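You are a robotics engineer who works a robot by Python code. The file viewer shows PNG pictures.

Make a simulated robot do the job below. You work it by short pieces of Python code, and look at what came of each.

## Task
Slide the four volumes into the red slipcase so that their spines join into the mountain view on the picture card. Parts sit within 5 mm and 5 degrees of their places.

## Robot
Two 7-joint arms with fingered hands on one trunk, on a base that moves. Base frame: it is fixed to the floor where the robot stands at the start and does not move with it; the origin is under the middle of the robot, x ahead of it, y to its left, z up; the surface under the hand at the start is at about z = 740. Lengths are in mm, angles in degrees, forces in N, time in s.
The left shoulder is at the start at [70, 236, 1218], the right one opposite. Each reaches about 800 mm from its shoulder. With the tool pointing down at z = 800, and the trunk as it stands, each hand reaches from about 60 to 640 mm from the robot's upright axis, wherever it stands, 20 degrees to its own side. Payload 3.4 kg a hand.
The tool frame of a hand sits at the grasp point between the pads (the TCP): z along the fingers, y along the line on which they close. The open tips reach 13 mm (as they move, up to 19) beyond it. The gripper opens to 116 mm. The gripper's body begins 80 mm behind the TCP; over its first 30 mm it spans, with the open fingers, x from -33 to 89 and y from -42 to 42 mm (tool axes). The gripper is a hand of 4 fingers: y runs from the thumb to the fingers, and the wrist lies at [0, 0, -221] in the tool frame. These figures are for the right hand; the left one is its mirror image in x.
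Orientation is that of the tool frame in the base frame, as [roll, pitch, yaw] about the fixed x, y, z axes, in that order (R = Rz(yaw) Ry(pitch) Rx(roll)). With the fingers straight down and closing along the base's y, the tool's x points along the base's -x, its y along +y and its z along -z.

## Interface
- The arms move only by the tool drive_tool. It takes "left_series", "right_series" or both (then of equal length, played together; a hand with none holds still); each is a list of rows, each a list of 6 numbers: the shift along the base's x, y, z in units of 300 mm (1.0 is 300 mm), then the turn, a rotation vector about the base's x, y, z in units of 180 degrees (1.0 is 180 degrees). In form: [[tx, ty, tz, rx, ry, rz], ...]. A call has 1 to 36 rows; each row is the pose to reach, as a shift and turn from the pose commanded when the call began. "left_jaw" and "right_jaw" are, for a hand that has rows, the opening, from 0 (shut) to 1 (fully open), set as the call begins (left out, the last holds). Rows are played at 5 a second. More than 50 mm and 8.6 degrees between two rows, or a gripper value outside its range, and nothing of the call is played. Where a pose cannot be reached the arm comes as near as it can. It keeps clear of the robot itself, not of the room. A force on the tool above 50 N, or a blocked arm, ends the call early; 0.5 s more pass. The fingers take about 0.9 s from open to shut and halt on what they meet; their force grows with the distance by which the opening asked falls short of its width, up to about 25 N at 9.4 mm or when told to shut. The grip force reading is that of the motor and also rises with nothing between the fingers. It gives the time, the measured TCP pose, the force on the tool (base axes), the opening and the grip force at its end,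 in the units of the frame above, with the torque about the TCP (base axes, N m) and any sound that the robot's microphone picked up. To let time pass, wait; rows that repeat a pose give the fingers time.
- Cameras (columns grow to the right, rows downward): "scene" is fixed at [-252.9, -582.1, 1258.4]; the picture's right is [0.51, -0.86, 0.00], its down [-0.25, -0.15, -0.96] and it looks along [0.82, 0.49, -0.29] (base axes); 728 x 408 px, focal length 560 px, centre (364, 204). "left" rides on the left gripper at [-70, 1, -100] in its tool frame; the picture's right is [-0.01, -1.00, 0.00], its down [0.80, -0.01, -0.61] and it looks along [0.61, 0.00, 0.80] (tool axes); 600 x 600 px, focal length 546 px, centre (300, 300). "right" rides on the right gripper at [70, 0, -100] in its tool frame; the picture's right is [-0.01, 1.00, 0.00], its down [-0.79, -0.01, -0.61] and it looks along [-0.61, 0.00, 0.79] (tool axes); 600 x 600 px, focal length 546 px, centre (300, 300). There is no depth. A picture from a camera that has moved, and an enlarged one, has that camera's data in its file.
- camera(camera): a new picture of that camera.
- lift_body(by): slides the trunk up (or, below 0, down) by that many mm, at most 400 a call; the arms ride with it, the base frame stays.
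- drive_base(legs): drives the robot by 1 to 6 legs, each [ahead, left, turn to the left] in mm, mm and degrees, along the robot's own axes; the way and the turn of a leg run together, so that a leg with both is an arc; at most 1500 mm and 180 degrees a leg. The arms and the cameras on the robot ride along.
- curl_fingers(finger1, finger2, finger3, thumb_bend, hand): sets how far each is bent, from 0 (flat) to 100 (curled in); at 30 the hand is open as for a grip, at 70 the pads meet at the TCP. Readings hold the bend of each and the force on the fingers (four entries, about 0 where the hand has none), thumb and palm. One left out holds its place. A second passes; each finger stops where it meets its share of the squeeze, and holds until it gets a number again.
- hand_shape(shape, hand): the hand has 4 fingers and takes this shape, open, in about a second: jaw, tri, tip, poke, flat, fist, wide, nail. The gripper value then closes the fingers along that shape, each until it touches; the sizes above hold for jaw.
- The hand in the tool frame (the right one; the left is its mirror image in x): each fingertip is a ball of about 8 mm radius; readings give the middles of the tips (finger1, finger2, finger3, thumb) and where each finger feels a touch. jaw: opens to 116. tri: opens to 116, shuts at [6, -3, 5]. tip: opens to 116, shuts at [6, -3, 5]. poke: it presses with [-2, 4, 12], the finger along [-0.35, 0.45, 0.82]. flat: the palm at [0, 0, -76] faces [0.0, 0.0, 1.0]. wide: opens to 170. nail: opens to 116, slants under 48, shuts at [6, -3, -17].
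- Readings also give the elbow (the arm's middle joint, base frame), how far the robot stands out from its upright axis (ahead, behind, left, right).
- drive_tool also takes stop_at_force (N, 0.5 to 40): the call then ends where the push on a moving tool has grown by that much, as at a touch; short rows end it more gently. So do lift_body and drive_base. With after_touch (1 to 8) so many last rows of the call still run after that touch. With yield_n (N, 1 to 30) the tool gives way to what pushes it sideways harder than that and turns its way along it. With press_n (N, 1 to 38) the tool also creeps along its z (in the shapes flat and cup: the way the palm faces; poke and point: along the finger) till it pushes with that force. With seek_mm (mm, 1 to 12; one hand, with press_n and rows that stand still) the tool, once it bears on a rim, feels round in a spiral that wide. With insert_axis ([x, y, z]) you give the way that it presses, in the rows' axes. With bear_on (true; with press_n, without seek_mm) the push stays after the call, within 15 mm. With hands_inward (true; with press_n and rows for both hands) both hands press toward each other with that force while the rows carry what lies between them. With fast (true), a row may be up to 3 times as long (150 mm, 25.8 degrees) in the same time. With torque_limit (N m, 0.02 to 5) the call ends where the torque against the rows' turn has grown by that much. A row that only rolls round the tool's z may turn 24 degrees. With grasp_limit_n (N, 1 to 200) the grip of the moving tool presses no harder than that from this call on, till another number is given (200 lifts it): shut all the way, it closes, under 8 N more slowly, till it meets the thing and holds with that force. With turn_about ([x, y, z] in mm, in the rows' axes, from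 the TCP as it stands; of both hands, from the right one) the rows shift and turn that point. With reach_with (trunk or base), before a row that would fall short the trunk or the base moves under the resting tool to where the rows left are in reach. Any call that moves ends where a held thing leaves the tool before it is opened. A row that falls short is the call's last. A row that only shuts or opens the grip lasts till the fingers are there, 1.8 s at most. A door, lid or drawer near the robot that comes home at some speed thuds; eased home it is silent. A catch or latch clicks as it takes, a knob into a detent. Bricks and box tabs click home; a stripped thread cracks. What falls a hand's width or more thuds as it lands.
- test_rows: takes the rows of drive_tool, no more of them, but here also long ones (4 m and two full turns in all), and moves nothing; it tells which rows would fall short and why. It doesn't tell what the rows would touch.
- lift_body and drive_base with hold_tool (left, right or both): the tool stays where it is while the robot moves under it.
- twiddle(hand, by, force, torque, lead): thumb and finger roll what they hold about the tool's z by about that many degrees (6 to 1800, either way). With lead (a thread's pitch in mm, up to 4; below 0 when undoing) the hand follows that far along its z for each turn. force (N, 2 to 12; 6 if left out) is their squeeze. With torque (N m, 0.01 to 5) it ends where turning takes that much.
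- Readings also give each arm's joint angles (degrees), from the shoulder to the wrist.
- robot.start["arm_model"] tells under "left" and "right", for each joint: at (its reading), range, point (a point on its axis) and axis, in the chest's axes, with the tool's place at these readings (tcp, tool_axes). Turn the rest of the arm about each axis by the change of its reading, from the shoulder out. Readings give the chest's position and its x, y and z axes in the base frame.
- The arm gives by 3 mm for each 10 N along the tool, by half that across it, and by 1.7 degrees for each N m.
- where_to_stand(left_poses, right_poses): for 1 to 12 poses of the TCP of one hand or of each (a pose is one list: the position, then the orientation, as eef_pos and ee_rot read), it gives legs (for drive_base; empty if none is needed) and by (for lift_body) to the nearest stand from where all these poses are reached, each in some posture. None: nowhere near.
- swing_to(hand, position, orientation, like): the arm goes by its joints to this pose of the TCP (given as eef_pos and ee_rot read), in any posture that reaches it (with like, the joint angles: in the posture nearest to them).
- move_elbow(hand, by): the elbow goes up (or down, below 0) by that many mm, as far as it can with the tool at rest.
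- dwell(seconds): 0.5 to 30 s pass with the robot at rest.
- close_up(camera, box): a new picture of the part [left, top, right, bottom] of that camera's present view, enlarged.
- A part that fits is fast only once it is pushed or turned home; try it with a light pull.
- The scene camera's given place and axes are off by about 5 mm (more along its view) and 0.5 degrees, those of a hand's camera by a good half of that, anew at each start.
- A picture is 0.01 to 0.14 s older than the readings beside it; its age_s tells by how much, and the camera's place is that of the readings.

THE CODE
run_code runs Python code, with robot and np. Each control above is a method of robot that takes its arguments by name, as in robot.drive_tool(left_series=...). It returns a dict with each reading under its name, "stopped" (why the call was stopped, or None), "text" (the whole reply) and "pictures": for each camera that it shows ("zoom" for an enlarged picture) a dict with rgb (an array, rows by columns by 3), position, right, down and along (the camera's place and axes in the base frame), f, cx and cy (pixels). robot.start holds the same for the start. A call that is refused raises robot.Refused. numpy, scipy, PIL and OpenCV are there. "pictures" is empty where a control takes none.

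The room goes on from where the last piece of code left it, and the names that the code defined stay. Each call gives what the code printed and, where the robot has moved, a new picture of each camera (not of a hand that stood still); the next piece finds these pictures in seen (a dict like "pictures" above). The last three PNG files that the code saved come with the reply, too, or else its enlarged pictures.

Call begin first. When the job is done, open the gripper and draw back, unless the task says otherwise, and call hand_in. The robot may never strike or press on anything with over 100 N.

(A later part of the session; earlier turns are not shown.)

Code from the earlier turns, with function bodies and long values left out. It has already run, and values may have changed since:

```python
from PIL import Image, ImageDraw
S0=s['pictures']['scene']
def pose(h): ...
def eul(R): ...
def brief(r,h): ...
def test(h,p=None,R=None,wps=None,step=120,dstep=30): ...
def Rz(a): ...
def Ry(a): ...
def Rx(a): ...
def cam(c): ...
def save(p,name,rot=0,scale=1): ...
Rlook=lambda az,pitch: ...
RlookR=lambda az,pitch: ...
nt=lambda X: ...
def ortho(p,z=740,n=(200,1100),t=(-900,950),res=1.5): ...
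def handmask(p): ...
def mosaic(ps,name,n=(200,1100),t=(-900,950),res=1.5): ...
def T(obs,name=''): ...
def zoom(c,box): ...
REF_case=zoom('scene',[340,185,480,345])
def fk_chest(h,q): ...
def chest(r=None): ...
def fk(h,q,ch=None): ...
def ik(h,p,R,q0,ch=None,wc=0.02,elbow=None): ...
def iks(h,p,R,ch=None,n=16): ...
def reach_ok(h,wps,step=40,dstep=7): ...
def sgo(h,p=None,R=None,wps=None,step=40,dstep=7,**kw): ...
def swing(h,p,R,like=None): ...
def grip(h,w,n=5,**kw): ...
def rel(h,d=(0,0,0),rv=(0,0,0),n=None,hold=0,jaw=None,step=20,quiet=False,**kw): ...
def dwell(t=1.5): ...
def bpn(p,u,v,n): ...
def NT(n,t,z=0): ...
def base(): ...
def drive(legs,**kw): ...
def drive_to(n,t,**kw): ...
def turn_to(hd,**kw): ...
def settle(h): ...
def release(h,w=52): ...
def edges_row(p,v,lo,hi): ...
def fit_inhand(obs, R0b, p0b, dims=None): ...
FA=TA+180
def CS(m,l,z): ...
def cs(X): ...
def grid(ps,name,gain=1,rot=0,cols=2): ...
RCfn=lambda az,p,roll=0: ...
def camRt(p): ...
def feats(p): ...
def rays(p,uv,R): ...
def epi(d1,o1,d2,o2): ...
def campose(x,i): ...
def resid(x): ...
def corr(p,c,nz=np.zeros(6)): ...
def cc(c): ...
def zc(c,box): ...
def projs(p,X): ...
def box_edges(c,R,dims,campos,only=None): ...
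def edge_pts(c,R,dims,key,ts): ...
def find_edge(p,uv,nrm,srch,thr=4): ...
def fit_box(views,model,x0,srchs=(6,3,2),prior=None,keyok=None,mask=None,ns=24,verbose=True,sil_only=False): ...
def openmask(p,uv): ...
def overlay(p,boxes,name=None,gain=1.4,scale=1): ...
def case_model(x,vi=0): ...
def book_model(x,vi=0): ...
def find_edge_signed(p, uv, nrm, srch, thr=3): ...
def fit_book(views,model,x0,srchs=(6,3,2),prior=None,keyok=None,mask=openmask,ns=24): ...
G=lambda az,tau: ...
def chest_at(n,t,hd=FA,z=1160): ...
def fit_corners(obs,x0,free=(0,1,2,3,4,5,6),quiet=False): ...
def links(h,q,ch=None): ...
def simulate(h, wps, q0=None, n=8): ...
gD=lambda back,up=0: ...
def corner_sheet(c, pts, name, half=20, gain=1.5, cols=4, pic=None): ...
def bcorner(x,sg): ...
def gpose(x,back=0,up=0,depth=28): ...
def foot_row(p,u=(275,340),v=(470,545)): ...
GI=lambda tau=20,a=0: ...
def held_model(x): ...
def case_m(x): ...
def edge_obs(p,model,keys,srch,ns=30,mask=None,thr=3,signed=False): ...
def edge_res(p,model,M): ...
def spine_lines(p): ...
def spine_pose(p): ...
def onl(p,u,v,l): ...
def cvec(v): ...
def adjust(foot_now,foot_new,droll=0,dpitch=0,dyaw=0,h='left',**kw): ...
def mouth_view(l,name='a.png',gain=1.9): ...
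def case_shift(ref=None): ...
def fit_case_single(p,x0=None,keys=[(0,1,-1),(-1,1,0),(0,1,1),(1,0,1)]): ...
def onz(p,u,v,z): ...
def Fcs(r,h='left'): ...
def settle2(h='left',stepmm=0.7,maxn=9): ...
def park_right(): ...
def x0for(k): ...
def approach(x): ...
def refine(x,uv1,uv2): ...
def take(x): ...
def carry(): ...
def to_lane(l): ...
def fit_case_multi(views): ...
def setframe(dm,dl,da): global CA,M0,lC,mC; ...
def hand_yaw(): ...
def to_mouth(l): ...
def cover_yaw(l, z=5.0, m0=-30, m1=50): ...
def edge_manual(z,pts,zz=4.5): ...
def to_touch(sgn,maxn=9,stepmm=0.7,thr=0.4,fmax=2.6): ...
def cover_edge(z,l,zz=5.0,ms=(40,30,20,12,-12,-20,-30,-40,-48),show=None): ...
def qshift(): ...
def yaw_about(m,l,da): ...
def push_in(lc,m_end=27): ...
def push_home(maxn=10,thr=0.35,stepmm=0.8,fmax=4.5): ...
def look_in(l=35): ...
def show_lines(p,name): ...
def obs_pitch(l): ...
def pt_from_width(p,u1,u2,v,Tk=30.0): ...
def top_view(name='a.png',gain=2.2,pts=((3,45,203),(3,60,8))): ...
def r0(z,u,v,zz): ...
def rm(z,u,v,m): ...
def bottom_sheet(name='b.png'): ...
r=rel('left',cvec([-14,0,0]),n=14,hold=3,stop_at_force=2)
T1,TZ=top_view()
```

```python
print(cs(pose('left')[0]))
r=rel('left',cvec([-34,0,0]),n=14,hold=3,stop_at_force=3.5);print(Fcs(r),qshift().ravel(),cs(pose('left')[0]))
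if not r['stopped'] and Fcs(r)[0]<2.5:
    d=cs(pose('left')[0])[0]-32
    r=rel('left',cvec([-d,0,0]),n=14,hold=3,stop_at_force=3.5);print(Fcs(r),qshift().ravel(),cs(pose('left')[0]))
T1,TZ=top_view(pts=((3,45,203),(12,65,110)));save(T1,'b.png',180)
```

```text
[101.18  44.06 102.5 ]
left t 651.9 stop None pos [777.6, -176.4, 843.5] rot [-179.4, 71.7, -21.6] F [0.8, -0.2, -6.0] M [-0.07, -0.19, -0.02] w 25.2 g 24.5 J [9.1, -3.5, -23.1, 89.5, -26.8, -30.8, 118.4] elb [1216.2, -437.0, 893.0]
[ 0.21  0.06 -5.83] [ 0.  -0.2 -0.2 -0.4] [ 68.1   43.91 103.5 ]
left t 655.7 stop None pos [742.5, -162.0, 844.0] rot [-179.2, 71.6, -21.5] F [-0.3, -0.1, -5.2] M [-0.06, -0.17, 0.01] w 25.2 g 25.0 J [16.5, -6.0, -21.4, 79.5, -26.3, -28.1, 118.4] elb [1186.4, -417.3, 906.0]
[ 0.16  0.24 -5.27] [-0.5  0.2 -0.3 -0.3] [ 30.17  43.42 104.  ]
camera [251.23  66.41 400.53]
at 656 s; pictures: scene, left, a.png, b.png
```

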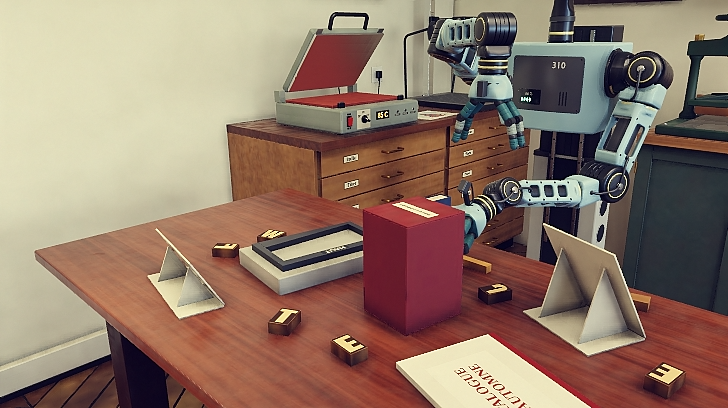

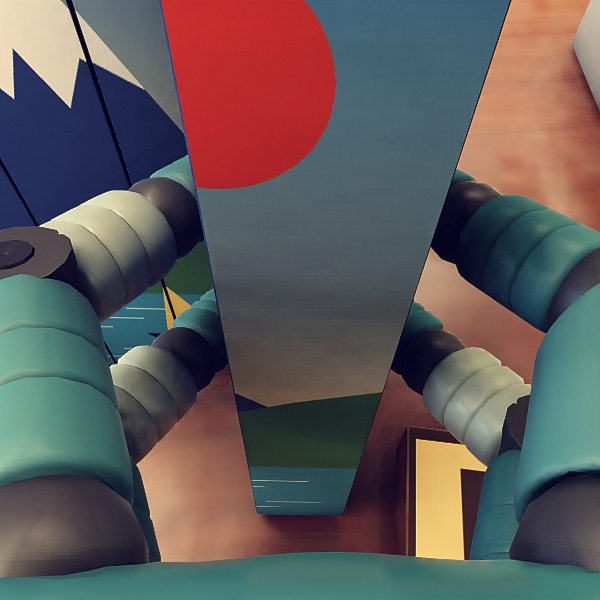

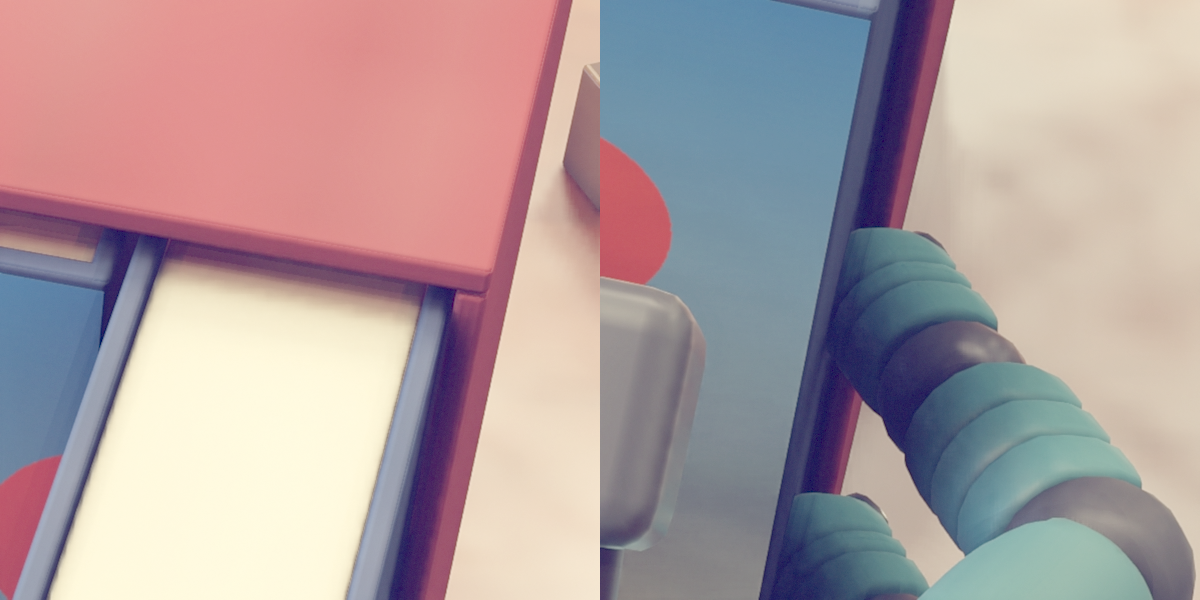

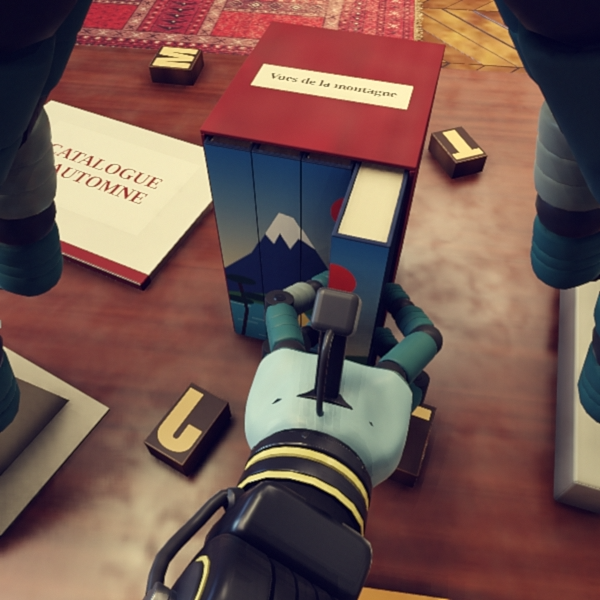

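```python
settle2()
grip('left',32,n=3);grip('left',44,n=3)
r=rel('left',cvec([62,0,0]),step=8,hold=1,stop_at_force=3)
push_in(44.5,29)
push_home(fmax=5.5,stepmm=1.0)
r=rel('left',cvec([50,0,0]),step=10,hold=1)
T1,TZ=top_view(pts=((3,35,203),(3,-35,203)));save(T1,'b.png',180)
```

```text
settle [ 30.21  43.33 103.9 ] [ 0.16  0.48 -5.29] [-0.05, -0.23, -0.05]
  settle [ 30.39  43.41 102.8 ] [ 0.66  0.08 -4.46] [0.01, -0.12, -0.04]
  settle [ 30.39  43.41 102.7 ] [ 0.58  0.16 -4.15] [0.0, -0.15, -0.05]
  settle [ 30.79  44.01 102.6 ] [-0.03 -0.82 -2.44] [0.02, -0.07, 0.0]
  settle [ 30.84  44.14 102.4 ] [ 0.72 -1.4   1.06] [-0.01, -0.1, 0.03]
left t 663.6 stop None pos [743.4, -161.8, 842.9] rot [-179.1, 71.8, -21.3] F [-0.4, -0.6, 0.6] M [0.05, -0.03, -0.03] w 30.7 g 0.0 J [16.4, -6.4, -21.1, 79.1, -26.8, -27.7, 118.5] elb [1188.6, -418.1, 907.1]
  fingers [0.2, 0.2, 0.0, 0.1, 0.1, 0.0] [[-18.7, 23.1, 4.0], [18.9, 23.9, 4.9], [17.9, -21.9, 4.2], [-17.8, -22.5, 3.4]]
left t 664.8 stop None pos [743.3, -161.3, 843.0] rot [-179.1, 71.8, -21.3] F [-0.2, -0.4, 0.2] M [0.0, 0.0, 0.0] w 43.9 g 0.0 J [16.4, -6.4, -21.1, 79.0, -26.9, -27.7, 118.5] elb [1189.1, -418.5, 906.7]
  fingers [0.1, 0.0, 0.0, 0.0, 0.0, 0.0] [[-18.7, 29.8, 5.2], [19.0, 29.9, 5.4], [18.8, -29.9, 3.7], [-18.2, -29.7, 3.6]]
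left t 667.9 stop None pos [798.9, -185.7, 839.7] rot [-179.1, 71.8, -21.3] F [1.2, 1.1, 0.8] M [-0.01, 0.01, -0.04] w 43.9 g 0.1 J [3.4, -3.7, -22.3, 94.9, -27.1, -30.3, 116.2] elb [1241.3, -439.8, 887.9]
left t 669.9 stop None pos [798.9, -185.6, 839.7] rot [-179.1, 71.8, -21.3] F [0.5, -0.4, -0.4] M [0.01, -0.02, -0.01] w 7.2 g 0.0 J [3.4, -3.7, -22.3, 94.8, -27.1, -30.3, 116.2] elb [1241.3, -439.8, 887.9]
  fingers [0.0, 0.1, 0.0, 0.0, 0.0, 0.0] [[-18.5, 11.0, 4.8], [19.3, 10.9, 4.3], [18.6, -11.0, 3.1], [-18.6, -10.9, 5.0]]
left t 670.9 stop None pos [800.6, -184.1, 810.5] rot [-179.1, 71.8, -21.7] F [1.1, -0.1, 0.4] M [-0.01, 0.01, -0.02] w 7.2 g 0.0 J [2.8, -4.5, -21.3, 89.8, -30.2, -24.8, 118.7] elb [1249.3, -437.1, 888.5]
left t 676.1 stop None pos [743.3, -161.6, 810.8] rot [-179.1, 71.8, -21.9] F [3.1, 0.2, -0.3] M [-0.01, 0.06, -0.03] w 7.1 g 0.1 J [16.3, -7.3, -19.6, 72.8, -30.9, -21.5, 121.6] elb [1193.6, -413.5, 905.5]
[ 2.26  0.28 -0.2 ] [30.75 44.11 70.8 ] [-0.8 -0.  -0.6 -0.1]
0 tcp [28.22 43.14 69.9 ] F [ 3.01 -0.05  0.66] [0. 0. 0. 0.]
1 tcp [28.33 43.4  70.2 ] F [2.2  0.16 0.32] [0. 0. 0. 0.]
2 tcp [26.27 44.16 72.  ] F [ 2.36  0.41 -0.13] [0. 0. 0. 0.]
3 tcp [26.14 44.21 71.9 ] F [ 2.22 -0.2  -0.71] [0. 0. 0. 0.]
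4 tcp [26.43 43.79 71.5 ] F [1.6  0.09 0.67] [0. 0. 0. 0.]
5 tcp [24.18 44.47 71.3 ] F [ 3.69 -0.19 -0.18] [-0.1  0.1 -0.2 -0.2]
6 tcp [23.84 43.99 71.3 ] F [ 5.11  0.87 -0.37] [-0.1  0.1 -0.2 -0.2]
7 tcp [24.75 44.16 71.3 ] F [ 7.11  0.43 -0.73] [-0.4  0.3 -0.3 -0.1]
left t 685.2 stop None pos [781.3, -179.1, 812.6] rot [-179.0, 71.7, -21.6] F [0.0, 0.2, 0.2] M [-0.01, 0.02, 0.03] w 6.4 g 0.2 J [7.1, -5.1, -20.9, 85.0, -29.3, -24.4, 118.9] elb [1226.6, -433.2, 893.8]
camera [251.37  66.58 400.33]
at 685 s; pictures: scene, left, a.png, b.png
```

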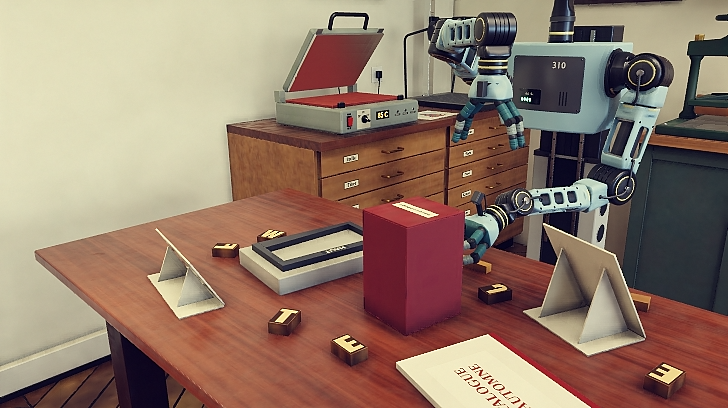

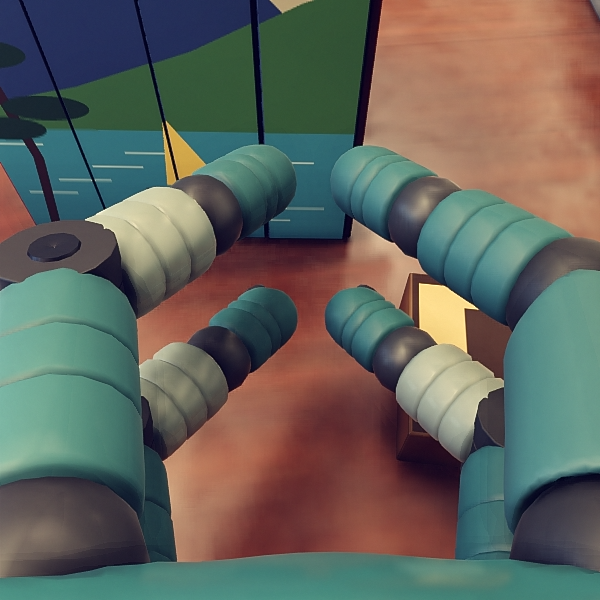

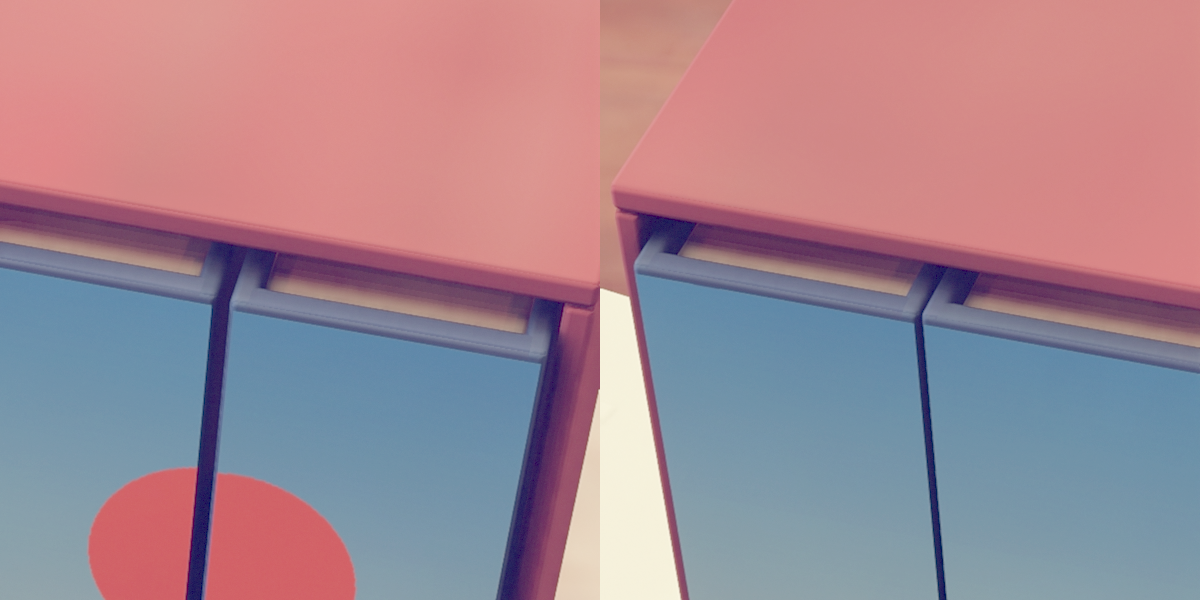

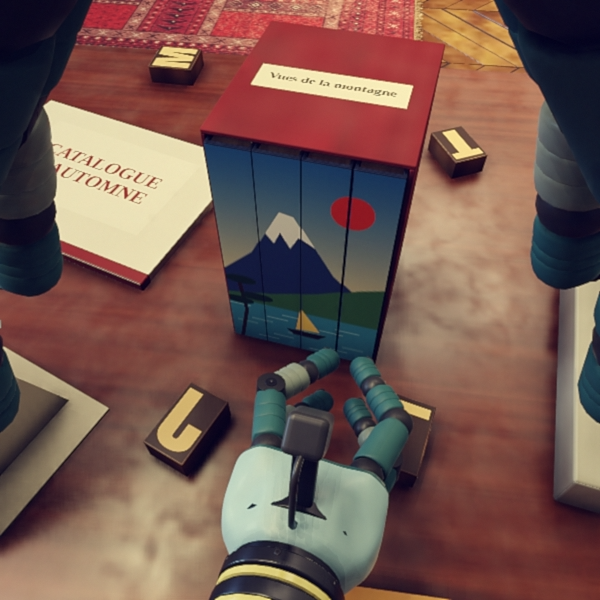

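```python
park_right()
sgo('left',wps=[(CS(125,20,170),GI(15)),(CS(190,0,215),GI(5))],step=25,dstep=4,hold=2)
grip('left',116,n=4)
F1=cc('left');save(F1,'a.png')
sgo('left',NT(930,-90,1070),G(FA,25),step=30)
drive_to(1500,60)
dwell(2)
Sf=cam('scene')
d=np.abs(np.asarray(Sf['rgb']).astype(float)-np.asarray(S0['rgb']).astype(float)).mean(-1)
Image.fromarray(np.clip(d*4,0,255).astype(np.uint8)).resize((1456,816)).save('b.png')
case_shift(REF_case)
Rf=cc('right');u,v=projs(Rf,CS(0,-110,100));zf=zc('right',[max(0,u-170),max(0,v-170),min(600,u+170),min(600,v+170)]);save(zf,'c.png',180)
```

```text
right t 689.3 stop None pos [1073.3, 83.5, 1130.1] rot [179.6, 10.0, 25.6] F [0.9, -0.7, -0.3] M [0.02, -0.01, 0.01] w 114.3 g 0.0 J [116.5, 70.6, -83.1, 115.8, -68.6, 104.2, 101.6] elb [1339.5, 244.5, 1214.6]
left t 692.6 stop None pos [869.8, -265.4, 952.2] rot [176.2, 84.9, -27.0] F [0.1, 0.7, -1.3] M [-0.01, -0.01, -0.03] w 6.4 g 0.0 J [-14.5, 10.0, -19.9, 128.1, -23.6, -29.0, 115.9] elb [1312.5, -528.6, 886.6]
left t 694.4 stop None pos [869.8, -265.4, 952.1] rot [176.2, 84.9, -27.0] F [0.0, -0.3, 0.5] M [-0.02, 0.02, 0.02] w 115.6 g 0.0 J [-14.5, 10.0, -19.8, 128.1, -23.6, -29.0, 115.9] elb [1312.5, -528.6, 886.6]
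  fingers [0.0, 0.0, 0.0, 0.1, 0.1, 0.0] [[-18.8, 66.1, 5.3], [19.1, 65.5, 3.9], [19.1, -65.4, 5.4], [-18.7, -65.6, 5.2]]
left t 696.2 stop None pos [879.5, -313.6, 1071.9] rot [-179.9, 65.3, -13.9] F [-0.3, 0.0, -0.4] M [0.0, -0.01, 0.01] w 115.6 g 0.1 J [14.4, 4.2, -17.6, 144.1, -10.0, -93.5, 103.4] elb [1187.1, -468.3, 899.7]
drive stop None [1471.  -312.2  166.7] nt [1503.   58.    0.] out [524.0, 263.0, 307.0, 553.0] FL [-0.2, 0.6, 0.3] FR [-0.3, -0.8, -0.6]
dwell L [-0.7, 0.2, -0.2] [-0.06, -0.03, -0.02] R [-0.1, 0.5, 0.0] [-0.01, 0.02, 0.02]
case shift (m,l) at label ends [[-1.7, -4.7, 0.95], [-2.4, -4.0, 0.95]]
at 700 s; pictures: scene, right, left, a.png, b.png, c.png
```

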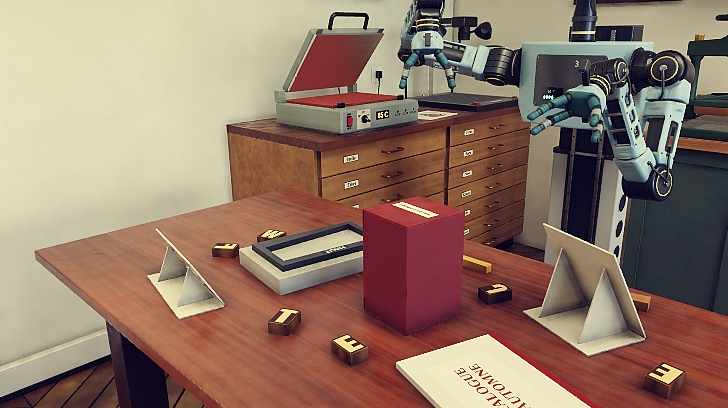

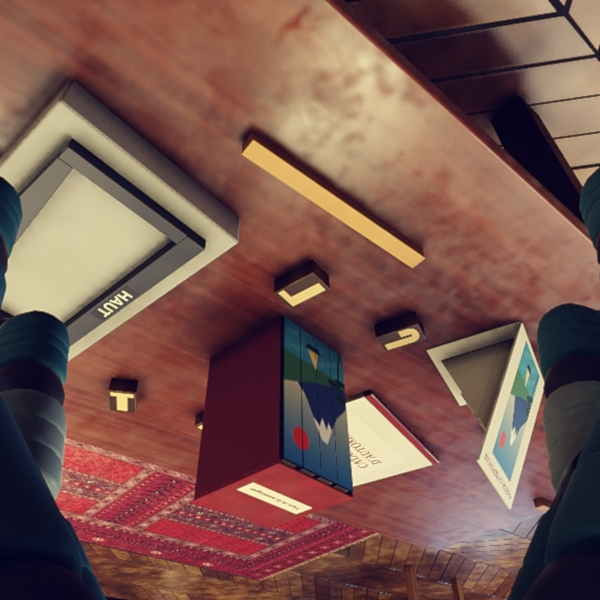

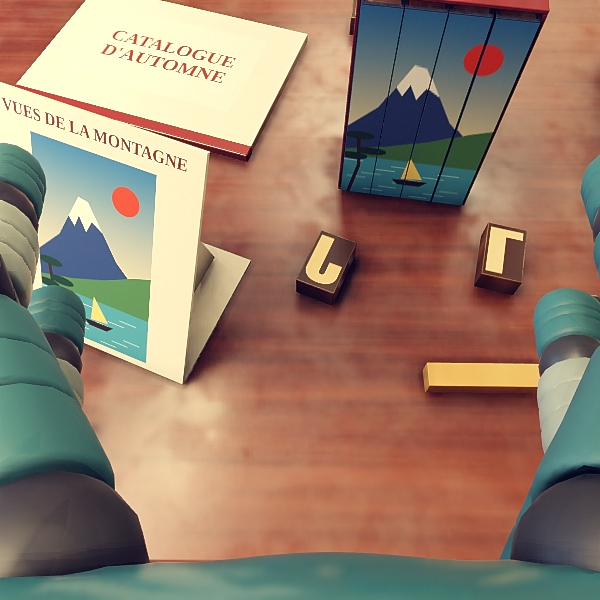

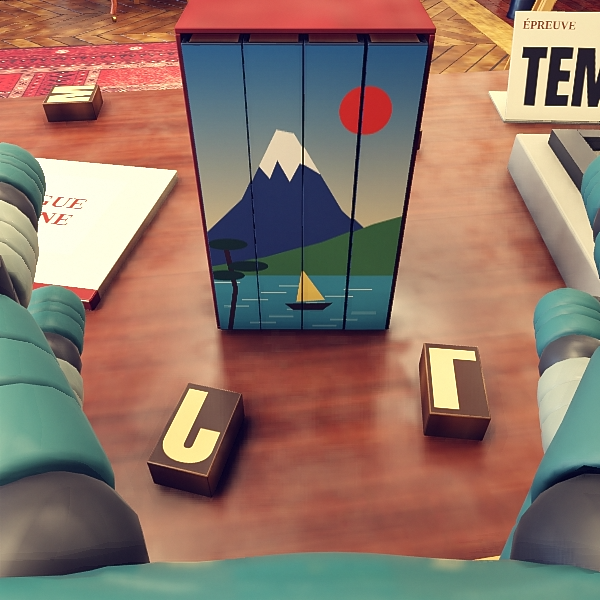

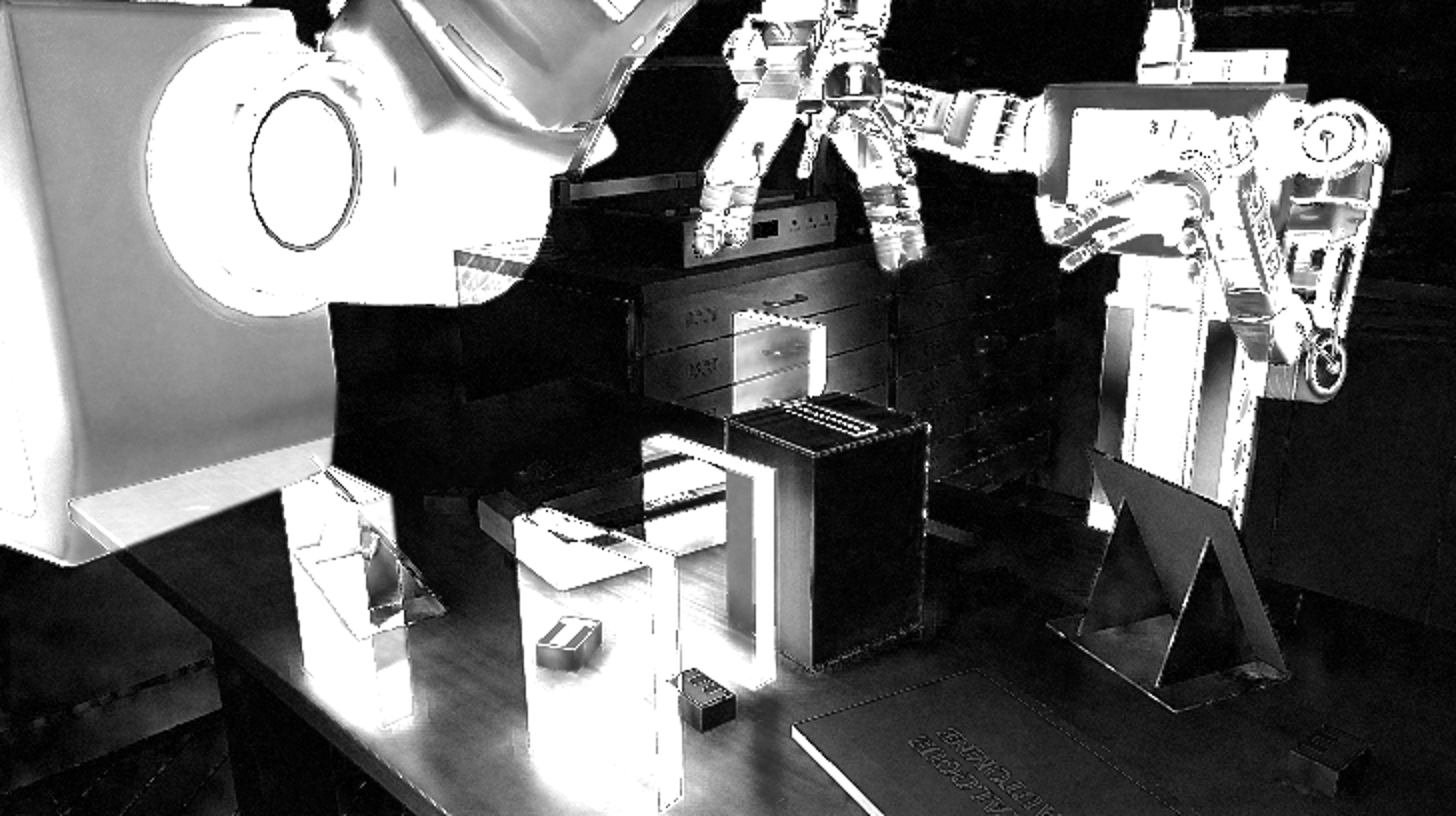

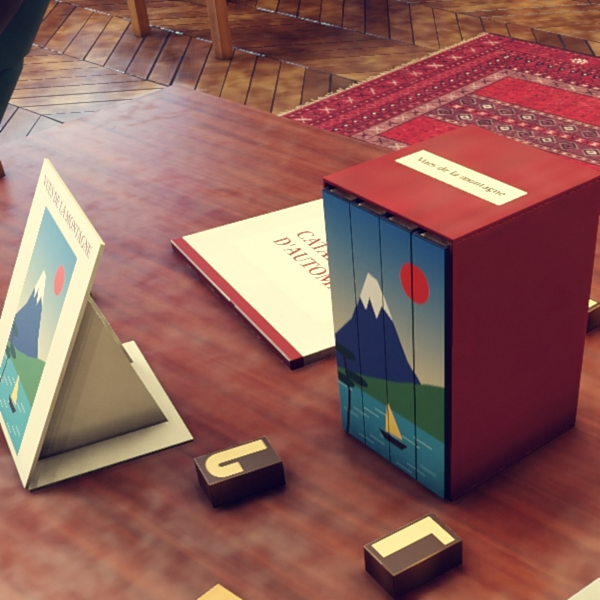

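Request:
hand_in()

```text
Handed in.
```

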